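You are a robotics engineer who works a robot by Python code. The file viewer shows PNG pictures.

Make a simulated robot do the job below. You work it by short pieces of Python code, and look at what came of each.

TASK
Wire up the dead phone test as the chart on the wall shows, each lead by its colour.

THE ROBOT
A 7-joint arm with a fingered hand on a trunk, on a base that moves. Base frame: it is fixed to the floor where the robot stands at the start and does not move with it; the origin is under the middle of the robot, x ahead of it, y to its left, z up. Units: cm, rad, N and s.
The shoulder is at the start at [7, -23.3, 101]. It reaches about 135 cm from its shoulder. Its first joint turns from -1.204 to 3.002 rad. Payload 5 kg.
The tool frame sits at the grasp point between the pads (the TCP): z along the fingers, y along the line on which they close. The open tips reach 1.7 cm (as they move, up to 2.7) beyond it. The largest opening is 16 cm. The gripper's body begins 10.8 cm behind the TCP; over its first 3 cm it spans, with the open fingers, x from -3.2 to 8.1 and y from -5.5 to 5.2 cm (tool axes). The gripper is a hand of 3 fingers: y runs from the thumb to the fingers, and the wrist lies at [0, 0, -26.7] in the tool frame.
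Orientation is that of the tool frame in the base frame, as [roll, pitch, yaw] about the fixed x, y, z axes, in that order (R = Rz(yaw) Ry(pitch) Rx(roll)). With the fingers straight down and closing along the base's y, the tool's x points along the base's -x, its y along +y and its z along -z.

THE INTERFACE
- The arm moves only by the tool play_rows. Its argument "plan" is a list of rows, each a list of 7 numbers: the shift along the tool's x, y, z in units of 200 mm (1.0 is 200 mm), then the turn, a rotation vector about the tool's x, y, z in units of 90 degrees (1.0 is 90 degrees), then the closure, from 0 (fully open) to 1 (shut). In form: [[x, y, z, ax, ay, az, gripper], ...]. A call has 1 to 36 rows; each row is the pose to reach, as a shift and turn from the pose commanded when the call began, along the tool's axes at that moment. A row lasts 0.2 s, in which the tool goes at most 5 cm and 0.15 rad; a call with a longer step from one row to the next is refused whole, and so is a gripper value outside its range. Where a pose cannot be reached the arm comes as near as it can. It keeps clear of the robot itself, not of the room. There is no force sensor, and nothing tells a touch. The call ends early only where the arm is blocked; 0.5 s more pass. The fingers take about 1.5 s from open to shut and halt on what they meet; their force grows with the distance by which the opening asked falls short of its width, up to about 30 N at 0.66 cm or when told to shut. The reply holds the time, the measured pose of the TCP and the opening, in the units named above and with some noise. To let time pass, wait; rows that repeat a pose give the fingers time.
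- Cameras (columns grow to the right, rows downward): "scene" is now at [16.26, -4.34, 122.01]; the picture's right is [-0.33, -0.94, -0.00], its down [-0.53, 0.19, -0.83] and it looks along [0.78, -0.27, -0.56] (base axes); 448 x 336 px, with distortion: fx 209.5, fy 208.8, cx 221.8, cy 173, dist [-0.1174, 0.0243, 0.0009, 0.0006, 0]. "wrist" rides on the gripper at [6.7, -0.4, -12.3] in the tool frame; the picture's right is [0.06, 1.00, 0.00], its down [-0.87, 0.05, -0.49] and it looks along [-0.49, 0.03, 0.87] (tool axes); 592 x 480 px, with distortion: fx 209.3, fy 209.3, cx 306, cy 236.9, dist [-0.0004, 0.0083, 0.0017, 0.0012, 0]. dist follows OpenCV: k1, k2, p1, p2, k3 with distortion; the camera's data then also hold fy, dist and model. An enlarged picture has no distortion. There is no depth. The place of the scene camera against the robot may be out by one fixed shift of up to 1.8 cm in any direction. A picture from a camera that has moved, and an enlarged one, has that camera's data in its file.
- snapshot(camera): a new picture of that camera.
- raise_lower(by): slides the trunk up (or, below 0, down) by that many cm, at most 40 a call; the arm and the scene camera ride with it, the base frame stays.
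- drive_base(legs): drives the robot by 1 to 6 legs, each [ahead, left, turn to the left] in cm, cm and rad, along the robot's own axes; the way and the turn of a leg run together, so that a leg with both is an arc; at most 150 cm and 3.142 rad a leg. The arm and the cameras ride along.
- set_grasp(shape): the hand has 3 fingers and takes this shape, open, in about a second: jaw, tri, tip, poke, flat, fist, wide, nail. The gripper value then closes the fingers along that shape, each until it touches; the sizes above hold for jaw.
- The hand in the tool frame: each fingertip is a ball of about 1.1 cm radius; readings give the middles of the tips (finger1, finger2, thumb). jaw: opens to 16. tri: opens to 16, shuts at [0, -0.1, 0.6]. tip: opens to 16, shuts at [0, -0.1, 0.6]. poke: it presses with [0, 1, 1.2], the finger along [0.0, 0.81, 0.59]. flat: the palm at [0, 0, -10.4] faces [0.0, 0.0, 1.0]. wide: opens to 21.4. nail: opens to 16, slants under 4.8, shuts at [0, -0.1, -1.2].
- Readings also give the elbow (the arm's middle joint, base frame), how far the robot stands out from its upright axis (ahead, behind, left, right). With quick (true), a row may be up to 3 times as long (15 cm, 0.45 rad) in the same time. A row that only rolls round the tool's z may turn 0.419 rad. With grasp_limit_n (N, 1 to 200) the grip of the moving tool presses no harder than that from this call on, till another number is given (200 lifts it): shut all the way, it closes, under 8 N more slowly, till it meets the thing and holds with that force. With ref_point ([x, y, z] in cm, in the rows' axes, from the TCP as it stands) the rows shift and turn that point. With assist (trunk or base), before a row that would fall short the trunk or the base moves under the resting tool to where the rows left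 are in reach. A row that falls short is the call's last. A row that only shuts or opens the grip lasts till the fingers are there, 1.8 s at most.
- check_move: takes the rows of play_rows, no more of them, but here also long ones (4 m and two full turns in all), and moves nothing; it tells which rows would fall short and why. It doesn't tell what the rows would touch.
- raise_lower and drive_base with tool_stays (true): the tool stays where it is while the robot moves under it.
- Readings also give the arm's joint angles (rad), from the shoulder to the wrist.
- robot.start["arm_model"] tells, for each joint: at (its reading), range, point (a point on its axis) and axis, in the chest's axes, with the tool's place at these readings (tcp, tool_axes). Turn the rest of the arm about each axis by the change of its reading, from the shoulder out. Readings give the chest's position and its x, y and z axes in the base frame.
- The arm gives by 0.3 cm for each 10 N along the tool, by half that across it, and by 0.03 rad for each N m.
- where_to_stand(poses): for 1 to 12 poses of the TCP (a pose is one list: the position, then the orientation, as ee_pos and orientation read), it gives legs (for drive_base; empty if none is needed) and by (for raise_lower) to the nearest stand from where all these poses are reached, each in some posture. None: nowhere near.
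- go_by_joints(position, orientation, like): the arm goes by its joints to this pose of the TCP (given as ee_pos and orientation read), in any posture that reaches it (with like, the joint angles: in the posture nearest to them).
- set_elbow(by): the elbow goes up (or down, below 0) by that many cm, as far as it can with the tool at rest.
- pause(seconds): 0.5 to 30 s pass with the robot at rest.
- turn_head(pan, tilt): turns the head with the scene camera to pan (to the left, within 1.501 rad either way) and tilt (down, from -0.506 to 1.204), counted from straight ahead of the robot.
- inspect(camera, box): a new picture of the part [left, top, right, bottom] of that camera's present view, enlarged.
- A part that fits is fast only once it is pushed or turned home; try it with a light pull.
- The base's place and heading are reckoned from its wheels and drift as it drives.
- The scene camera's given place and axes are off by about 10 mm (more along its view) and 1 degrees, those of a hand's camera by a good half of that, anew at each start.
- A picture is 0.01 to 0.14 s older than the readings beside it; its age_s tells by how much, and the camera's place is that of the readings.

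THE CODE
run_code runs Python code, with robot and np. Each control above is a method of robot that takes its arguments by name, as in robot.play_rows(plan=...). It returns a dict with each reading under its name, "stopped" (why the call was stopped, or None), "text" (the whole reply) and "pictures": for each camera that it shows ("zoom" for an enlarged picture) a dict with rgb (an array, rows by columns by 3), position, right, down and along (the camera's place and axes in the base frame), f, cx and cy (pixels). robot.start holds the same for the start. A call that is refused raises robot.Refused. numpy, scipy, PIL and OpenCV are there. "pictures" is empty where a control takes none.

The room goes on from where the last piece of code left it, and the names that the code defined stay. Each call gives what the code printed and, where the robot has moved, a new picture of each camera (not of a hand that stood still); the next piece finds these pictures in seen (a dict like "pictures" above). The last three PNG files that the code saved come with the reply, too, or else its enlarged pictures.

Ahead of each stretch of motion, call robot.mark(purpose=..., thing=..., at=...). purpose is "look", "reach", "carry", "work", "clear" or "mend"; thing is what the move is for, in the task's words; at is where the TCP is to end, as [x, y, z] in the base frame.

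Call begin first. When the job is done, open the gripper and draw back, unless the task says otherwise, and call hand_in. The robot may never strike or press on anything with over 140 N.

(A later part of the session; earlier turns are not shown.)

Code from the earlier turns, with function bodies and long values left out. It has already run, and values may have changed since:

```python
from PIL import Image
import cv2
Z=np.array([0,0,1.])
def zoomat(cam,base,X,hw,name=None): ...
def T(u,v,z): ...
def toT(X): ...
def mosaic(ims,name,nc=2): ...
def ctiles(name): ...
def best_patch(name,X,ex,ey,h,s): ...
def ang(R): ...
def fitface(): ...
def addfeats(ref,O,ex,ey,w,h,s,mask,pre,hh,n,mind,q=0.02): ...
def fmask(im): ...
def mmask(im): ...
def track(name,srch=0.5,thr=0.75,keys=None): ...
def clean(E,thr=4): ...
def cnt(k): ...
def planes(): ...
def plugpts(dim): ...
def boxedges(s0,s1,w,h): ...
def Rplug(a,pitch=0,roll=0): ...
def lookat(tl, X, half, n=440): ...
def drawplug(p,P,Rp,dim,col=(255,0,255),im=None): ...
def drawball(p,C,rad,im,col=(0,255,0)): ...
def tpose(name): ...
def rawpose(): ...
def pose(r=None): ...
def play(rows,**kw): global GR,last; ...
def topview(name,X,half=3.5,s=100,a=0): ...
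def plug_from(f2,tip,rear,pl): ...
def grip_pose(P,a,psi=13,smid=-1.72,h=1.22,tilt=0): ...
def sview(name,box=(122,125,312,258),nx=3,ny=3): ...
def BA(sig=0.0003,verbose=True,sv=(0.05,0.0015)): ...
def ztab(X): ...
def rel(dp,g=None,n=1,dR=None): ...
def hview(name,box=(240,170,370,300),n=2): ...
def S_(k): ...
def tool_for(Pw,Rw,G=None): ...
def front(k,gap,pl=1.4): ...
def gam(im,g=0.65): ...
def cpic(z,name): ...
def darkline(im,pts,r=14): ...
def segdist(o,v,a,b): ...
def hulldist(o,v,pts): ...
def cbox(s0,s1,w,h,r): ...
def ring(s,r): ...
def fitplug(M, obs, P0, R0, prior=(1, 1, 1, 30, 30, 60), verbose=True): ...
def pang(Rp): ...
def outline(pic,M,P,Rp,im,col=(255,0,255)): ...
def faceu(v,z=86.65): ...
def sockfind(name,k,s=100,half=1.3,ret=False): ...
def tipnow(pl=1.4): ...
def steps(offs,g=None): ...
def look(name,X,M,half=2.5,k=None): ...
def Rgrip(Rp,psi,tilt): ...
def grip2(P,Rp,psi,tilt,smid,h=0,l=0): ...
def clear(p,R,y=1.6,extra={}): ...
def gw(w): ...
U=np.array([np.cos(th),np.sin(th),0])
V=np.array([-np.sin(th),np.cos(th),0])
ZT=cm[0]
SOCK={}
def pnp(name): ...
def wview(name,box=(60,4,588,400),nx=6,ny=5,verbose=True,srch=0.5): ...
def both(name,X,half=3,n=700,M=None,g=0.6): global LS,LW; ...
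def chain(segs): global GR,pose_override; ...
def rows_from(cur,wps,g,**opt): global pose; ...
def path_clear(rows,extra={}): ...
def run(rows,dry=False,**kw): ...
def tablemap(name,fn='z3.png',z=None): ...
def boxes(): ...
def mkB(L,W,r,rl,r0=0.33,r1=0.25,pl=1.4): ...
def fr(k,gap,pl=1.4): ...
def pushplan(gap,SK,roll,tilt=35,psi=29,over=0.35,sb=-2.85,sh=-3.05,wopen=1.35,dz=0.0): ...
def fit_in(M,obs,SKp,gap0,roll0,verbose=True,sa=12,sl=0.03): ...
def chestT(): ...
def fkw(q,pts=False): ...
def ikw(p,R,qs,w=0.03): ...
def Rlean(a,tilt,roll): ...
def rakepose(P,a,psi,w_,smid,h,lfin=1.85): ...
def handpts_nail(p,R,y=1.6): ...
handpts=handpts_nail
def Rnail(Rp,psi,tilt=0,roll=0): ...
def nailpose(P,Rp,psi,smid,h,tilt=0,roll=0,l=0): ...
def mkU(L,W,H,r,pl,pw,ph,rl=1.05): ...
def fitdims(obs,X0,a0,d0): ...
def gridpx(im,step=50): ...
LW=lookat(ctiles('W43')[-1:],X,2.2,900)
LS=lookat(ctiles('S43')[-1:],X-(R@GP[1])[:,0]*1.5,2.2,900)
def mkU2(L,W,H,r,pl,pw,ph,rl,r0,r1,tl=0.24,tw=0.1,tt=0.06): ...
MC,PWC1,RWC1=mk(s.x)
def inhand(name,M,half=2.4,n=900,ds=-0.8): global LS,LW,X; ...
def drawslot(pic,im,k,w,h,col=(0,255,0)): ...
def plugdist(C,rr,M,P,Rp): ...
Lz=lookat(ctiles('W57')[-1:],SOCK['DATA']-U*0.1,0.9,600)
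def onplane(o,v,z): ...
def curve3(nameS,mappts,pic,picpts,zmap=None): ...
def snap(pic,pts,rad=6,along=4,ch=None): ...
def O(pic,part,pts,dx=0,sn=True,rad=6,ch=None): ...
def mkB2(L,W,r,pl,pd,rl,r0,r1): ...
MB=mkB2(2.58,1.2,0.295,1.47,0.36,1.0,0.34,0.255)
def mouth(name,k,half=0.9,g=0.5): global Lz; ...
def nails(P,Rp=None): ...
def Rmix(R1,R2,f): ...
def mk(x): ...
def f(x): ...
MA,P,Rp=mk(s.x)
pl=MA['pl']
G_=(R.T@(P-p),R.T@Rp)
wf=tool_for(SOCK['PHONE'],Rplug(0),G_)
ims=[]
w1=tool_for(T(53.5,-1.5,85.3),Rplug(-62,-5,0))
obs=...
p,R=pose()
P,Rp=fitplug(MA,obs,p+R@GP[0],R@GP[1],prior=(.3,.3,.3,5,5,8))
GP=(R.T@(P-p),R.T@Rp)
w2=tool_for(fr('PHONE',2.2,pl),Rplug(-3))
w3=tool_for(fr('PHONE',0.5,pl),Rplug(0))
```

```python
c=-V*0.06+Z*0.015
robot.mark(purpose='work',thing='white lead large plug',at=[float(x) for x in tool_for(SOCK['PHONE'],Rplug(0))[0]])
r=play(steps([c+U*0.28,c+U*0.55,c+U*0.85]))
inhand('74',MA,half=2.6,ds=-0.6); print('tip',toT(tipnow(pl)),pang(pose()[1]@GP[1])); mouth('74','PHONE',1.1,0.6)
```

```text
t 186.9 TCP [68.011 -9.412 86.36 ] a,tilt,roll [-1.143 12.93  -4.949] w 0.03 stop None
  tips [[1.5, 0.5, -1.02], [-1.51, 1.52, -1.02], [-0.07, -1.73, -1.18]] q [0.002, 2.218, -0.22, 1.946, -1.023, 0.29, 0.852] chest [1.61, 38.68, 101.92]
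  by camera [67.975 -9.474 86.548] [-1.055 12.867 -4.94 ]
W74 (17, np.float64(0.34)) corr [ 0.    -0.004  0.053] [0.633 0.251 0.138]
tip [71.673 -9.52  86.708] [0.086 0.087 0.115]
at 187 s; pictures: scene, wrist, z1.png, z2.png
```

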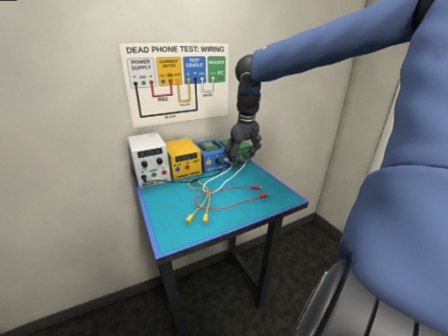

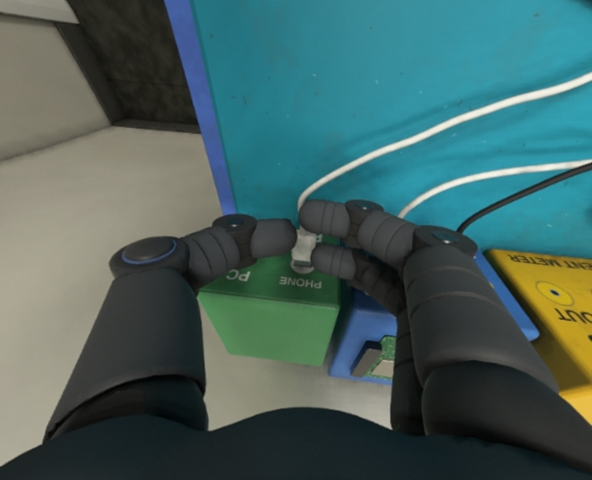

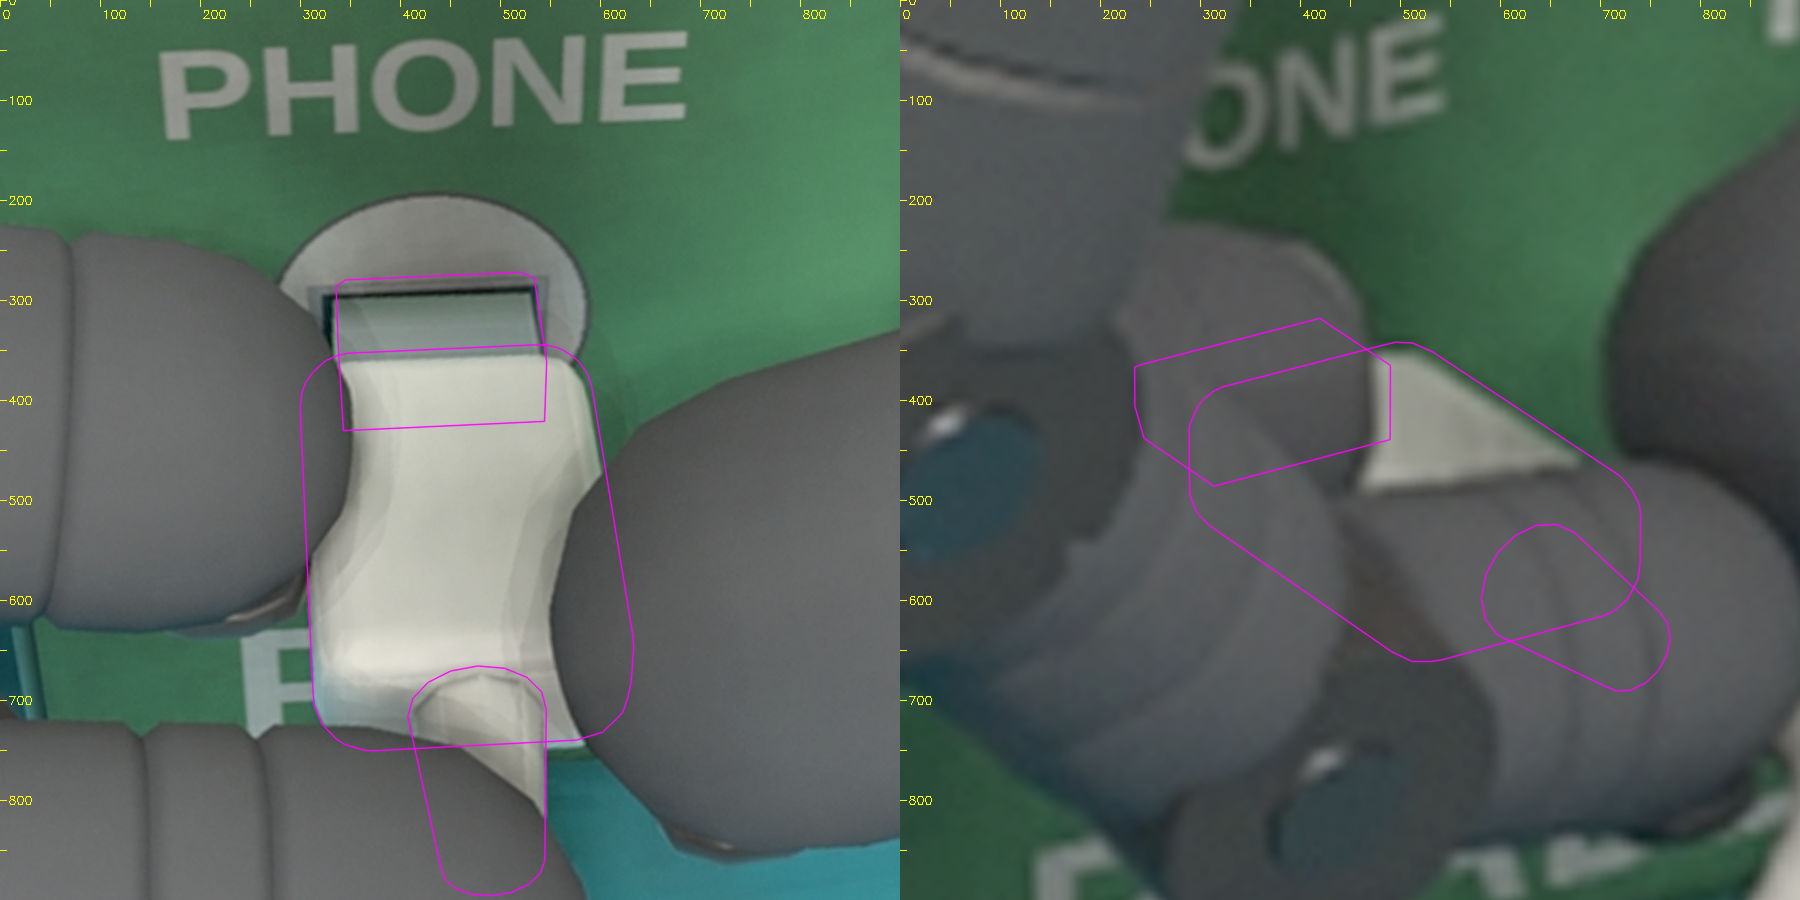

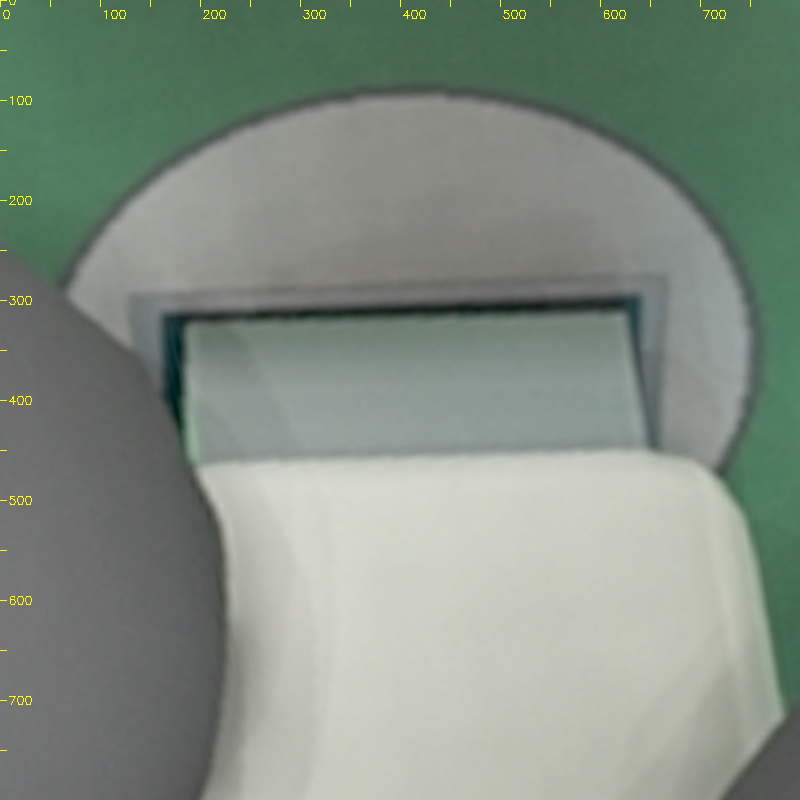

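```python
c=V*0.05-Z*0.06; d=U-Z*0.03
r=play(steps([c+d*0.2,c+d*0.5,c+d*0.8]),grasp_limit_n=28)
inhand('75',MA,half=2.6,ds=-0.8); print('tip',toT(tipnow(pl)),pang(pose()[1]@GP[1]))
def seat(name,k,M,roll=0,half=1.3):
    global Lz
    Lz=lookat(ctiles('W'+name)[-1:],SOCK[k]-U*0.3,half,800); Image.fromarray(gridpx(outline(Lz,M,SOCK[k],Rplug(0,0,roll),gam(Lz['rgb'],0.6)))).save('z2.png')
seat('75','PHONE',MA); nails(SOCK['PHONE'])
```

```text
t 187.9 TCP [68.691 -9.388 86.43 ] a,tilt,roll [-1.126 13.107 -5.057] w 0.0 stop None
  tips [[1.48, 0.31, -1.13], [-1.51, 1.52, -1.02], [-0.02, -1.55, -1.13]] q [-0.016, 2.218, -0.208, 1.932, -1.021, 0.29, 0.85] chest [1.6, 38.68, 101.98]
  by camera [68.577 -9.318 86.346] [-1.226 13.039 -4.956]
W75 (15, np.float64(0.26)) corr [-0.131  0.064 -0.046] [ 1.163  0.392 -0.998]
tip [72.257 -9.488 86.642] [-0.019  0.223  0.057]
rear ball [-4.59  0.45  0.55] nail front corner [-3.81 -0.43 -0.17]
front ball [-1.63  1.64  1.01] nail front corner [-0.85  0.76  0.29]
thumb ball [-3.17 -1.4   1.05] nail front corner [-2.3  -0.71 -0.05]
at 188 s; pictures: scene, wrist, z1.png, z2.png
```

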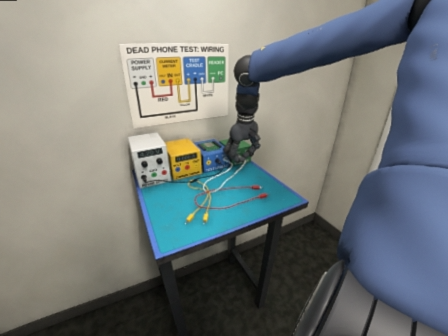

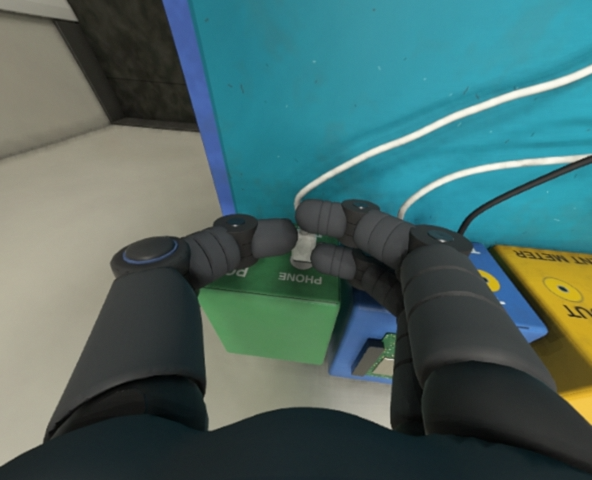

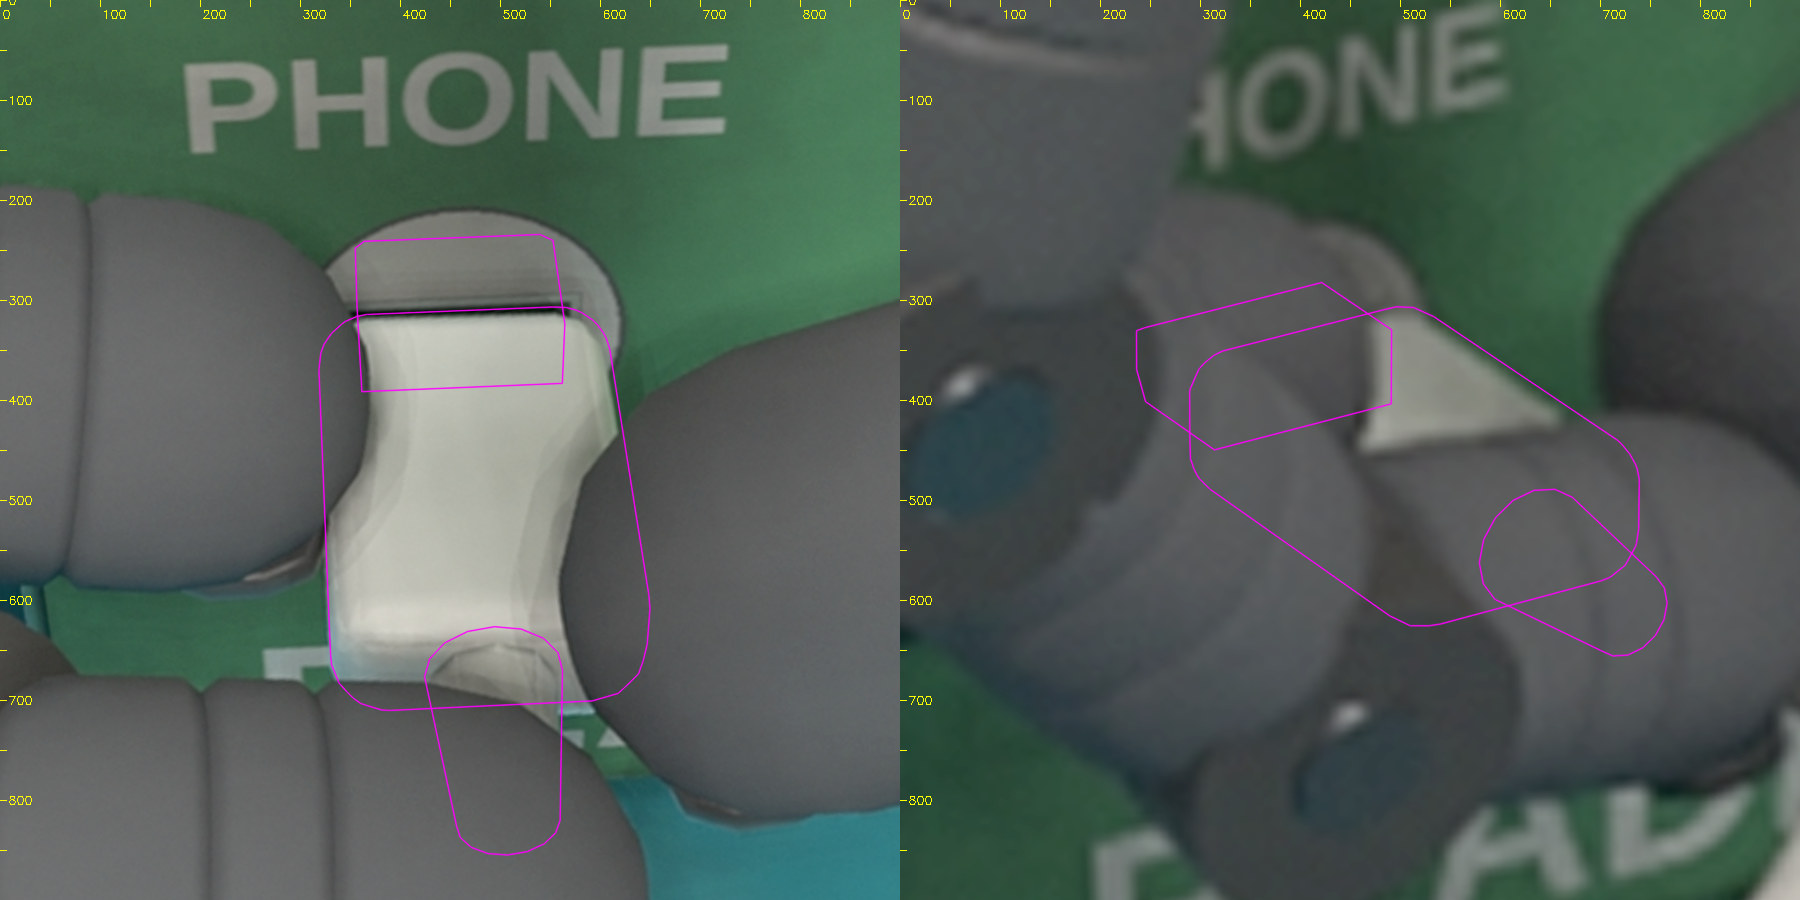

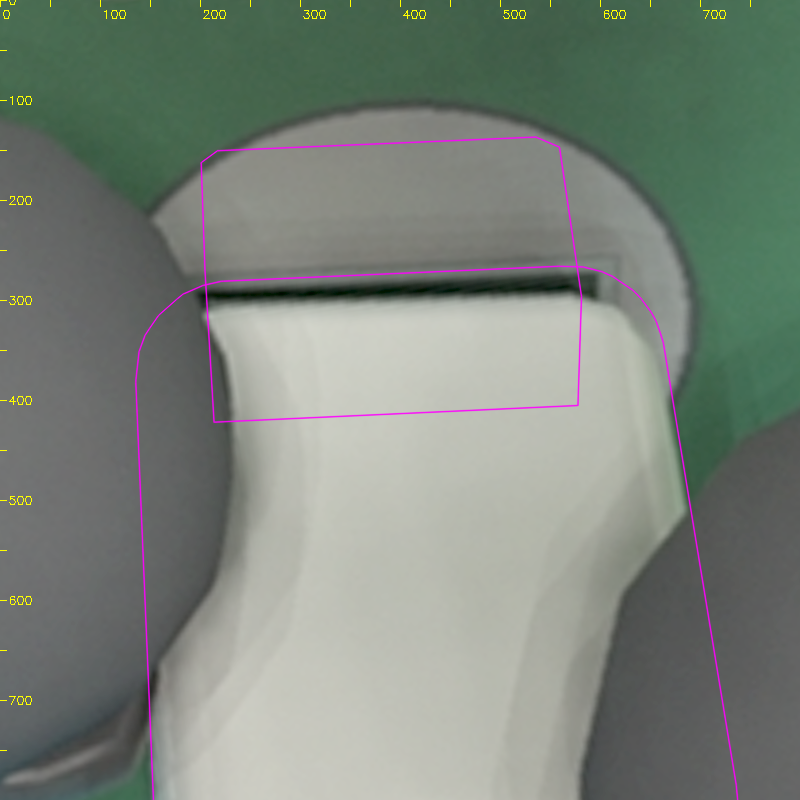

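```python
r=play(steps([U*0.17+Z*0.04+V*0.03,U*0.33+Z*0.05+V*0.05]))
inhand('76',MA,half=2.6,ds=-0.8); print('tip',toT(tipnow(pl)),pang(pose()[1]@GP[1]))
seat('76','PHONE',MA); nails(SOCK['PHONE'])
```

```text
t 188.6 TCP [68.751 -9.375 86.38 ] a,tilt,roll [-1.291 12.879 -5.118] w 0.0 stop None
  tips [[1.48, 0.31, -1.13], [-1.51, 1.52, -1.02], [-0.02, -1.55, -1.13]] q [-0.023, 2.218, -0.204, 1.927, -1.023, 0.293, 0.85] chest [1.57, 38.68, 101.98]
  by camera [68.655 -9.418 86.501] [-1.226 12.825 -4.923]
W76 (16, np.float64(0.29)) corr [-0.01   0.018  0.062] [ 0.963 -0.078 -1.074]
tip [72.372 -9.487 86.664] [-0.051  0.025  0.072]
rear ball [-4.47  0.46  0.59] nail front corner [-3.7  -0.43 -0.13]
front ball [-1.51  1.65  1.04] nail front corner [-0.73  0.77  0.31]
thumb ball [-3.05 -1.4   1.08] nail front corner [-2.18 -0.71 -0.02]
at 189 s; pictures: scene, wrist, z1.png, z2.png
```

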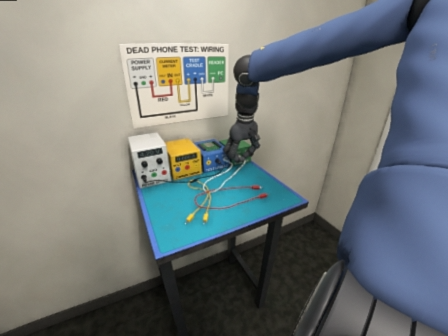

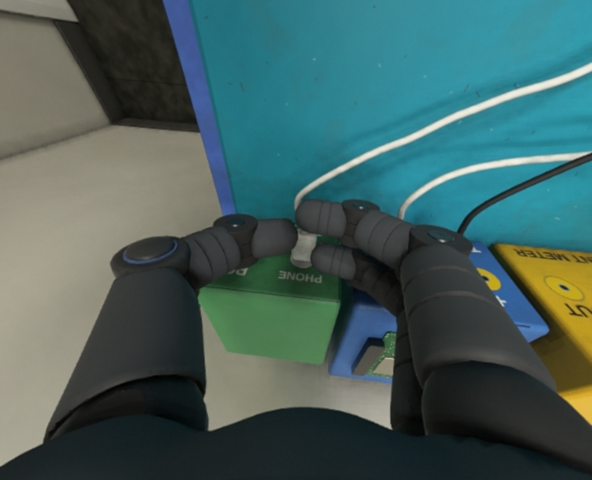

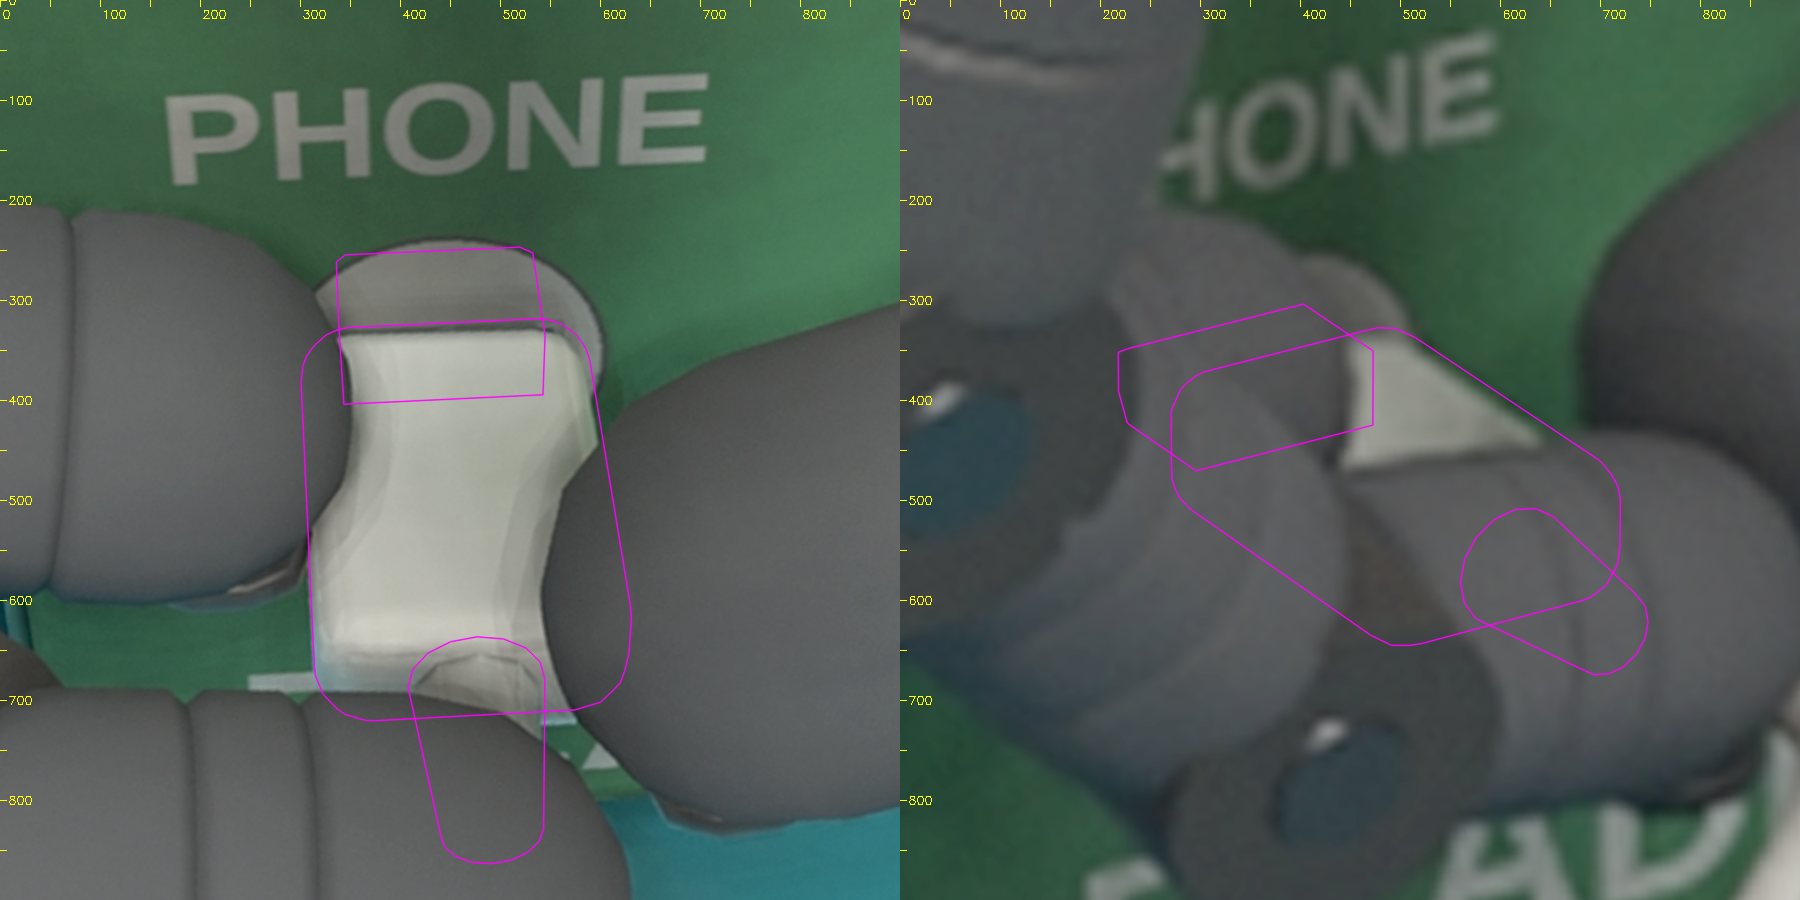

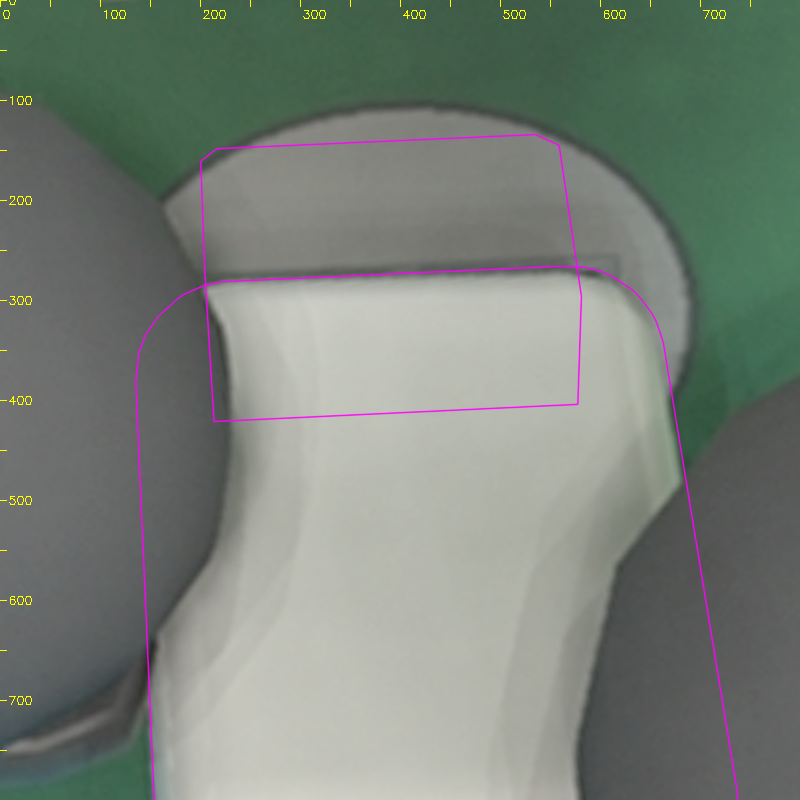

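```python
r=play(steps([U*0.14,U*0.14,-U*0.3-V*0.05,-U*0.68-V*0.1]))
inhand('77',MA,half=2.6,ds=-0.8); print('tip',toT(tipnow(pl)),pang(pose()[1]@GP[1]))
seat('77','PHONE',MA); nails(SOCK['PHONE']); tablemap('S77')
S=robot.snapshot(camera='scene')['pictures']['scene']
XY1=T(45.8,16.5,ZT+0.6); XY2=T(47.8,20.3,ZT+0.6)
LY1=lookat([cpic(zoomat('scene',S,XY1,25),'S77')],XY1,3,700); LY2=lookat([cpic(zoomat('scene',S,XY2,25),'S77')],XY2,3,700)
mosaic([gridpx(gam(l['rgb'],0.8)) for l in (LY1,LY2)],'z1.png')
```

```text
t 189.7 TCP [68.756 -9.362 86.37 ] a,tilt,roll [-1.178 13.049 -5.058] w 0.0 stop None
  tips [[1.48, 0.31, -1.13], [-1.51, 1.52, -1.02], [0.06, -1.6, -1.09]] q [-0.01, 2.217, -0.209, 1.934, -1.023, 0.288, 0.852] chest [1.78, 38.66, 101.96]
  by camera [68.754 -9.473 86.405] [-1.212 13.092 -5.125]
W77 (16, np.float64(0.3)) corr [ 0.015  0.011 -0.064] [0.415 2.522 1.457]
tip [72.383 -9.471 86.673] [-0.018  0.306  0.073]
rear ball [-4.46  0.47  0.58] nail front corner [-3.68 -0.41 -0.14]
front ball [-1.5   1.66  1.03] nail front corner [-0.72  0.78  0.32]
thumb ball [-3.11 -1.44  1.02] nail front corner [-2.24 -0.75 -0.08]
at 190 s; pictures: scene, wrist, z2.png, z3.png, z1.png
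```

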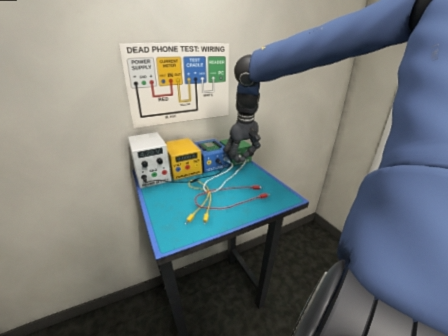

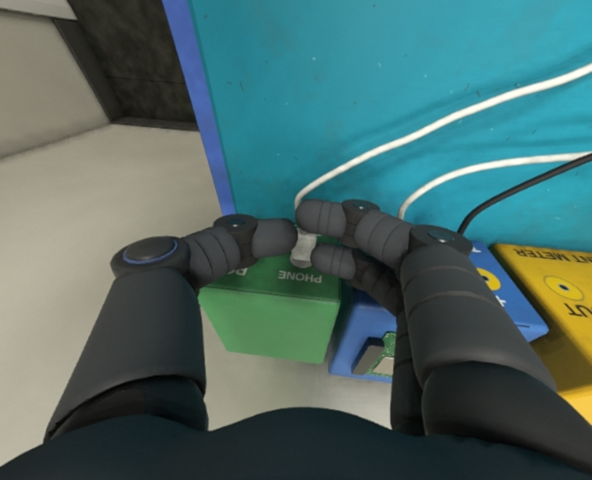

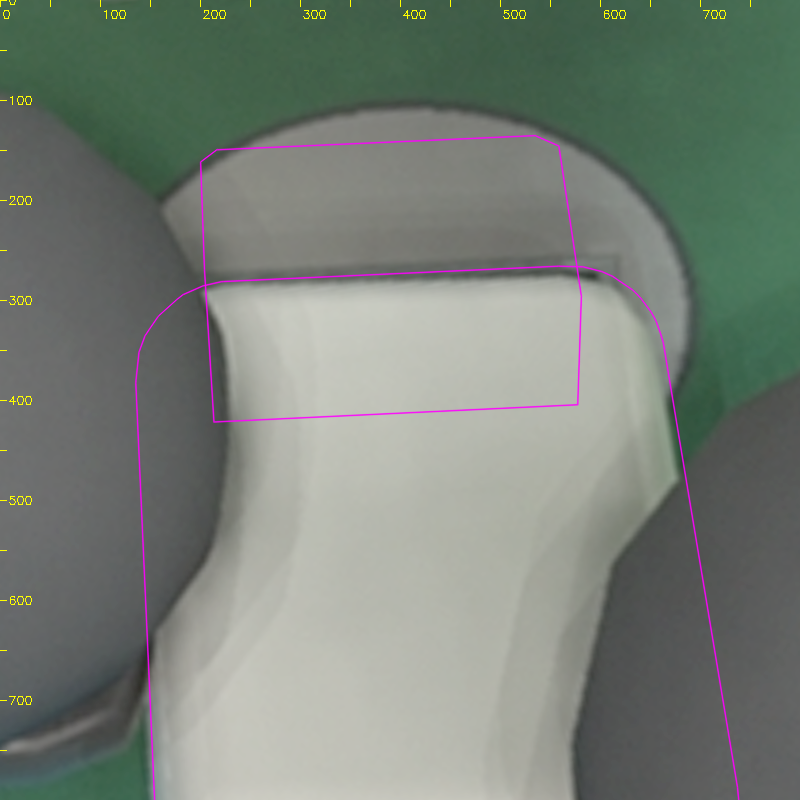

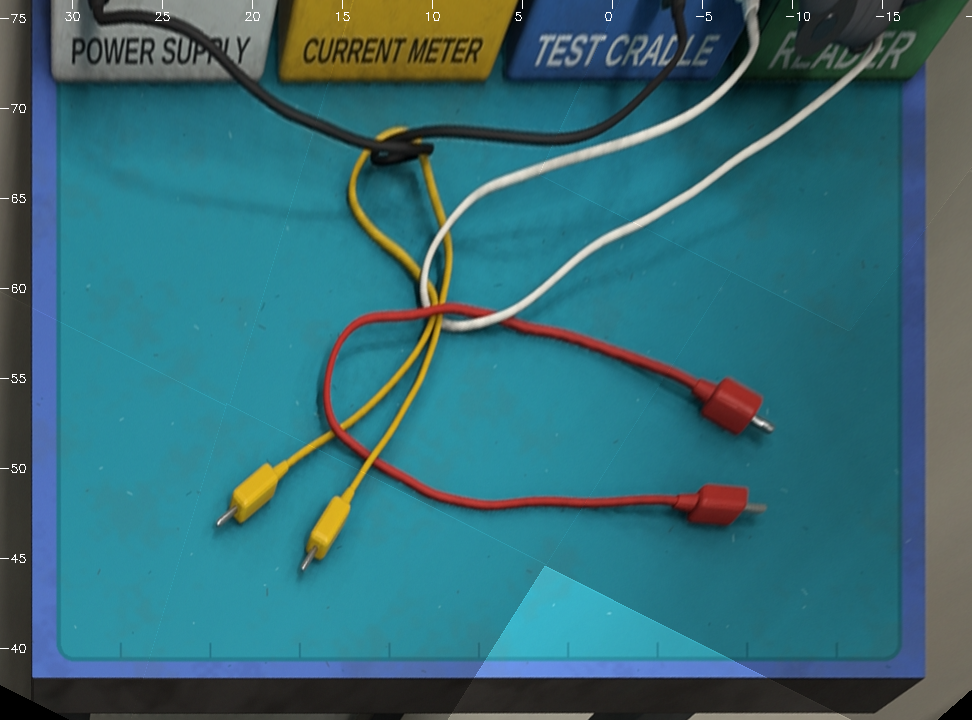

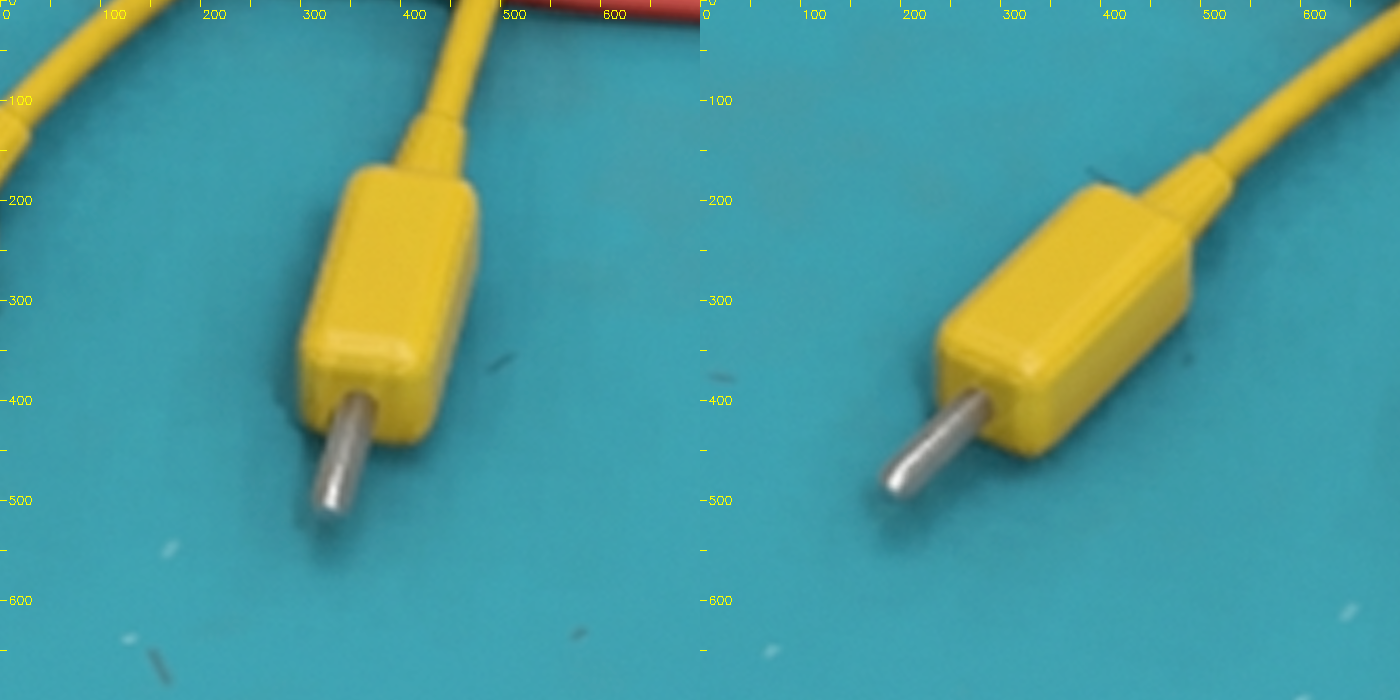

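```python
def fit_flat(M,obs,u,v,a,roll=0,sr=2):
    return fitplug(M,obs,T(u,v,ZT+M['H']/2),Rplug(a,0,roll),prior=(1,1,0.02,20,1,sr))
obs=[O(LY1,'body',[(335,225),(315,290),(300,360),(300,400),(410,443),(435,420),(455,340),(474,260),(478,210),(462,180),(370,164)],rad=7),O(LY1,'pin',[(322,460),(358,470),(330,516)],sn=False),O(LY1,'rel',[(402,145),(464,150)],rad=7)]
PY1,RY1=fit_flat(MB,obs,45.3,16.4,152)
obs=[O(LY2,'body',[(1040,230),(980,283),(937,350),(1030,456),(1090,410),(1150,348),(1190,280),(1100,184)],700,rad=7),O(LY2,'pin',[(915,440),(945,460),(885,492)],700,sn=False),O(LY2,'rel',[(1170,177),(1212,217)],700,rad=7)]
PY2,RY2=fit_flat(MB,obs,47.4,20.8,130)
mosaic([outline(LY1,MB,PY1,RY1,gam(LY1['rgb'],0.8)),outline(LY2,MB,PY2,RY2,gam(LY2['rgb'],0.8))],'z1.png')
def nailsat(w,P,Rp,y):
    p,R=w
    for t,o_,nm in zip(([1.5,y,-1.15],[-1.5,y,-1.2],[0,-y-0.08,-1.3]),([0,-0.8,0.95],[0,-0.8,0.95],[0,0.8,1.2]),('rear','front','thumb')):
        print(' ',nm,'ball',(Rp.T@(p+R@np.array(t)-P)).round(2),'nail corner',(Rp.T@(p+R@(np.array(t)+o_+[-0.6,0,0])-P)).round(2))
PY1=T(*toT(PY1)[:2],ZT+0.6); RY1=Rplug(pang(RY1)[0])
gp=nailpose(PY1,RY1,11,-2.0,0.1,tilt=10,roll=-5,l=0.15); nailsat(gp,PY1,RY1,2.1)
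print(clear(*gp,2.1),plugdist(*handpts(*gp,2.1),MB,PY2,RY2),toT(gp[0]),ang(gp[1]))
```

```text
res [-0.   -0.   -0.   -0.01  0.02 -0.    0.01  0.01 -0.01  0.   -0.01 -0.01 -0.03 -0.02  0.02  0.  ]
front [45.189 16.633 82.725] tip [43.938 17.404 82.747] a,pitch,roll [148.348   0.855   0.221] sig [0.022 0.023 0.02 ] [0.298 0.559 1.286]
res [ 0.    0.    0.03  0.01 -0.   -0.    0.01 -0.   -0.02 -0.03 -0.03 -0.    0.01]
front [47.346 21.021 82.725] tip [46.37  22.119 82.758] a,pitch,roll [131.625   1.269   0.882] sig [0.024 0.025 0.02 ] [0.52  0.723 1.862]
  rear ball [-4.75  1.92  0.43] nail corner [-3.86  1.18 -0.32]
  front ball [-1.86  2.53  0.94] nail corner [-0.97  1.8   0.19]
  thumb ball [-2.53 -1.94  1.31] nail corner [-1.89 -1.14  0.13]
{'mat': 0.02} 0.2131124137864182 [47.455 15.146 82.503] [159.257   8.936  -6.809]
at 190 s; pictures: z1.png
```

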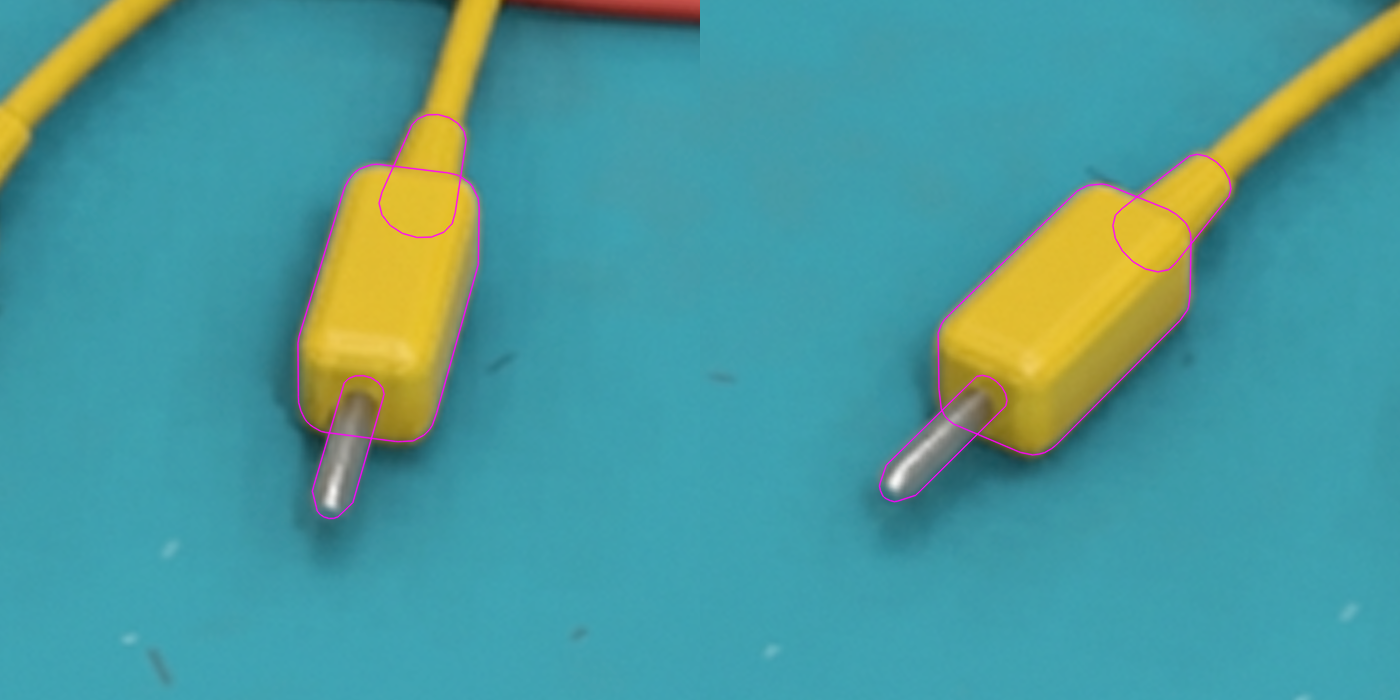

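```python
p,R=pose()
robot.mark(purpose='clear',thing='white lead large plug',at=[float(x) for x in p+Z*2.5-U*0.8])
r=play(steps([-V*0.25+U*0.05],gw(1.7))+steps([-V*0.3-U*0.1+Z*0.9],gw(1.7)),grasp_limit_n=10)
p,R=pose(); hv=(gp[0]+Z*1.7,gp[1])
robot.mark(purpose='reach',thing='yellow lead plug',at=[float(x) for x in hv[0]])
wps=[(p+Z*1.8-U*0.9,R),(T(62,-4,91.0),Rlean(35,8,-4)),(T(54,6,91.0),Rlean(95,7,-5)),(hv[0]+Z*2.5+U*0.7-V*0.8,Rlean(148,9,-6)),hv]
rows=chain([(wps,gw(2.1),dict(vmax=3.0,wmax=0.128))])
r=run(rows)
both('78',PY1-RY1[:,0]*0.9,2.6,900); mosaic([gridpx(outline(l,MB,PY1,RY1,gam(l['rgb'],0.8))) for l in (LW,LS)],'z1.png')
S=robot.snapshot(camera='scene')['pictures']['scene']
ims=[]
for k,M,rl in (('C-',MB,-23),('DATA',MC,0),('PHONE',MA,0)):
    l=lookat([cpic(zoomat('scene',S,SOCK[k]-U*1.3,22),'S78')],SOCK[k]-U*1.3,2.4,600); ims.append(outline(l,M,SOCK[k],Rplug(0,0,rl),gam(l['rgb'],0.7)))
mosaic(ims,'z2.png',3)
```

```text
t 190.7 TCP [68.459 -9.696 87.2  ] a,tilt,roll [-0.949 13.049 -5.058] w 1.69 stop None
  tips [[1.46, 2.04, -1.11], [-1.44, 1.86, -1.14], [-0.07, -2.09, -1.27]] q [0.002, 2.224, -0.213, 1.93, -1.03, 0.302, 0.84] chest [1.75, 38.67, 101.96]
  by camera [68.526 -9.622 87.132] [-0.992 12.83  -4.957]
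25 rows; every row is in reach {'cradle': 1.05, 'reader': 1.1, 'mat': 1.72}
t 196.2 TCP [47.444 14.986 84.13 ] a,tilt,roll [159.483   8.765  -6.547] w 1.94 stop None
  tips [[1.46, 2.04, -1.11], [-1.58, 1.98, -1.17], [0.04, -2.27, -1.29]] q [-0.044, 2.321, -0.049, 2.339, -0.791, 0.585, -1.419] chest [1.6, 38.79, 101.98]
  by camera [47.401 15.056 84.293] [159.434   8.765  -6.507]
W78 (8, np.float64(0.27)) corr [ 0.134 -0.016  0.039] [ 1.169 -1.351  0.532]
at 196 s; pictures: scene, wrist, z1.png, z2.png
```

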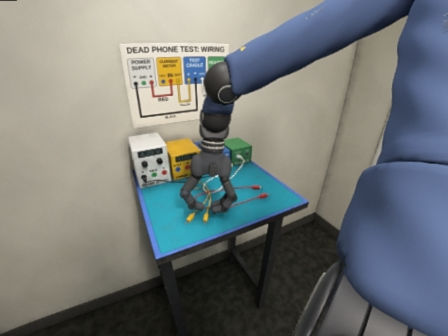

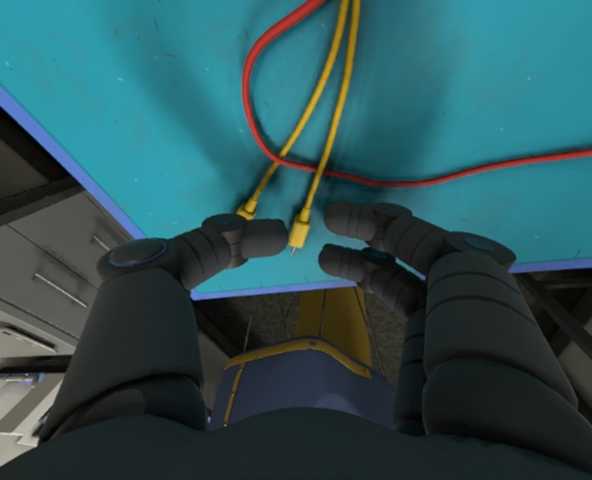

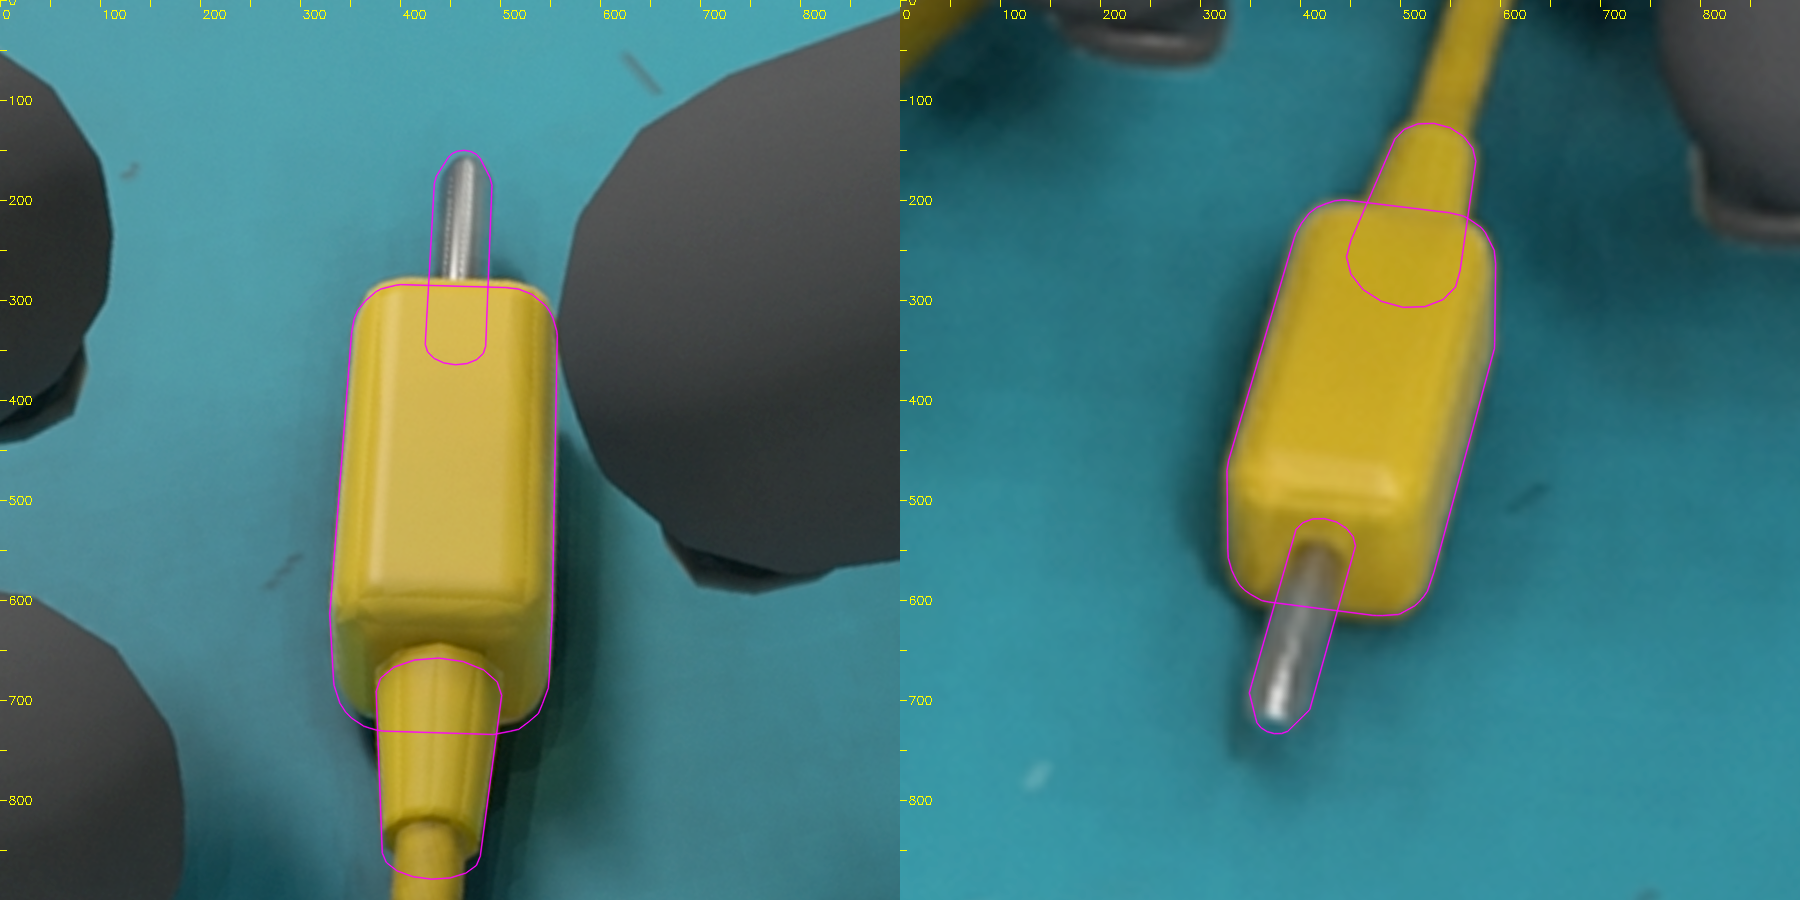

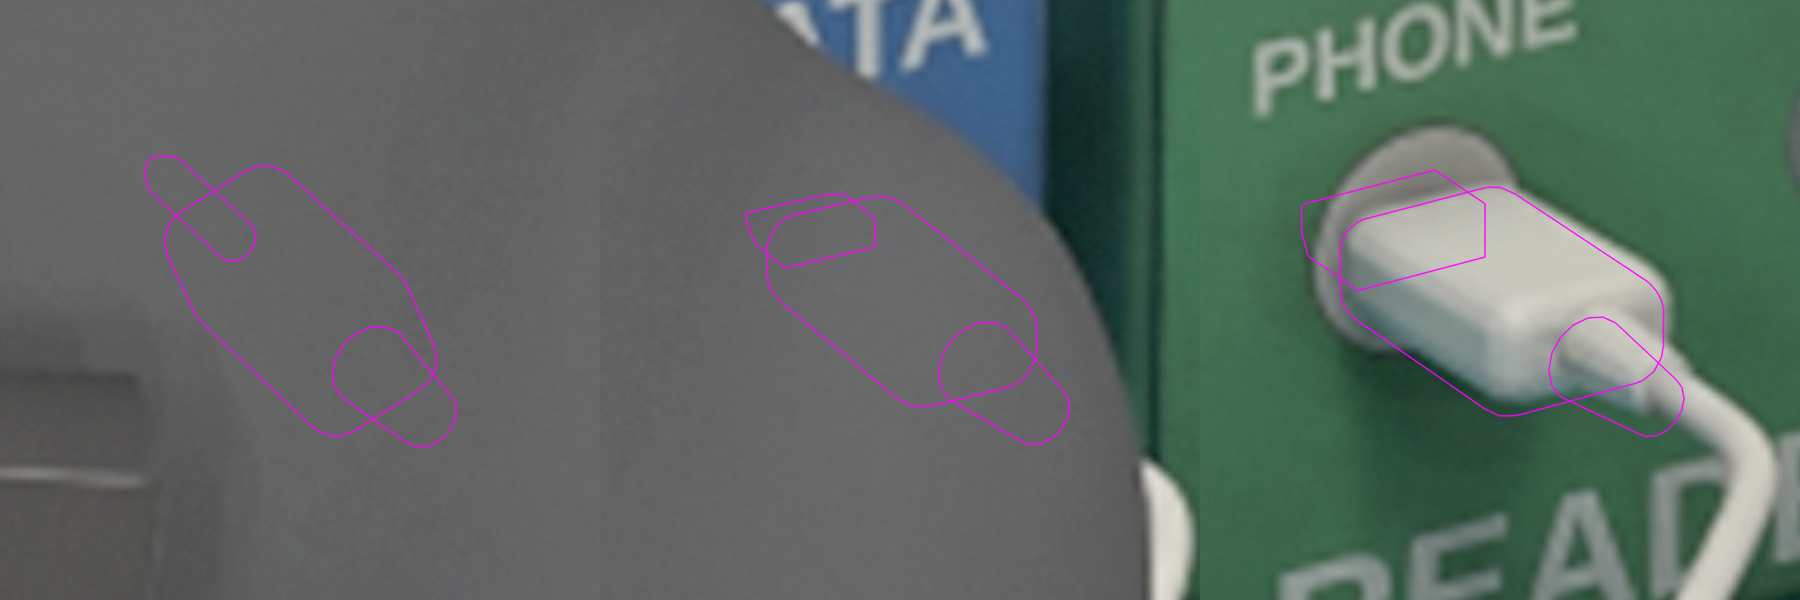

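```python
obs=[O(LW,'body',[(410,277),(500,280),(535,290),(556,400),(554,500),(552,600),(547,685),(525,718),(350,706),(334,660),(335,560),(343,460),(350,360),(362,297)]),
 O(LW,'rel',[(378,740),(382,810),(496,740),(483,810)]),O(LW,'end',[(430,808)],sn=False),O(LW,'pin',[(462,152)],sn=False)]
P_,Rp_=fitplug(MB,obs,PY1,RY1,prior=(.5,.5,.15,3,1,1.5))
P,Rp=fit_flat(MB,obs,*toT(PY1)[:2],pang(RY1)[0],sr=1)
print('off',RY1.T@(P_-PY1),RY1.T@(P-PY1))
P=(P+P_)/2; Rp=Rplug(pang(Rp)[0])
gp=nailpose(P,Rp,11,-2.0,0.1,tilt=10,roll=-5,l=0.1)
r=run(chain([([gp],None,dict(vmax=0.7))]))
both('79',PY1-RY1[:,0]*1.3,2.6,900); mosaic([gridpx(outline(l,MB,PY1,RY1,gam(l['rgb'],0.8))) for l in (LW,LS)],'z1.png'); nails(PY1,RY1)
```

```text
res [-0.    0.   -0.    0.    0.    0.   -0.01  0.01 -0.01  0.01  0.    0.    0.   -0.    0.01 -0.    0.01  0.01  0.01 -0.01]
front [45.159 16.674 82.717] tip [43.913 17.453 82.676] a,pitch,roll [148.     -1.603   0.103] sig [0.04  0.05  0.069] [0.347 0.715 1.14 ]
res [-0.    0.   -0.    0.    0.    0.   -0.01  0.01 -0.01  0.01  0.    0.    0.   -0.    0.01 -0.    0.01  0.01  0.01 -0.01]
front [45.165 16.669 82.725] tip [43.918 17.447 82.682] a,pitch,roll [148.038  -1.68    0.085] sig [0.017 0.019 0.019] [0.351 0.556 0.873]
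off [ 0.047 -0.019 -0.009] [ 0.04  -0.018 -0.001]
5 rows; every row is in reach {'mat': 0.01}
t 197.5 TCP [47.384 15.296 82.5  ] a,tilt,roll [159.224   8.786  -7.114] w 1.94 stop None
  tips [[1.46, 2.04, -1.11], [-1.58, 1.98, -1.17], [0.04, -2.27, -1.29]] q [-0.07, 2.302, -0.051, 2.344, -0.78, 0.548, -1.415] chest [1.63, 38.8, 101.98]
  by camera [47.489 15.331 82.539] [159.31    8.83   -7.026]
W79 (5, np.float64(0.15)) corr [ 0.093  0.031 -0.009] [0.146 0.671 0.38 ]
rear ball [-4.64  1.79  0.45] nail front corner [-3.74  1.05 -0.3 ]
front ball [-1.7   2.37  0.97] nail front corner [-0.8   1.63  0.23]
thumb ball [-2.48 -2.1   1.36] nail front corner [-1.85 -1.3   0.18]
at 198 s; pictures: scene, wrist, z1.png
```

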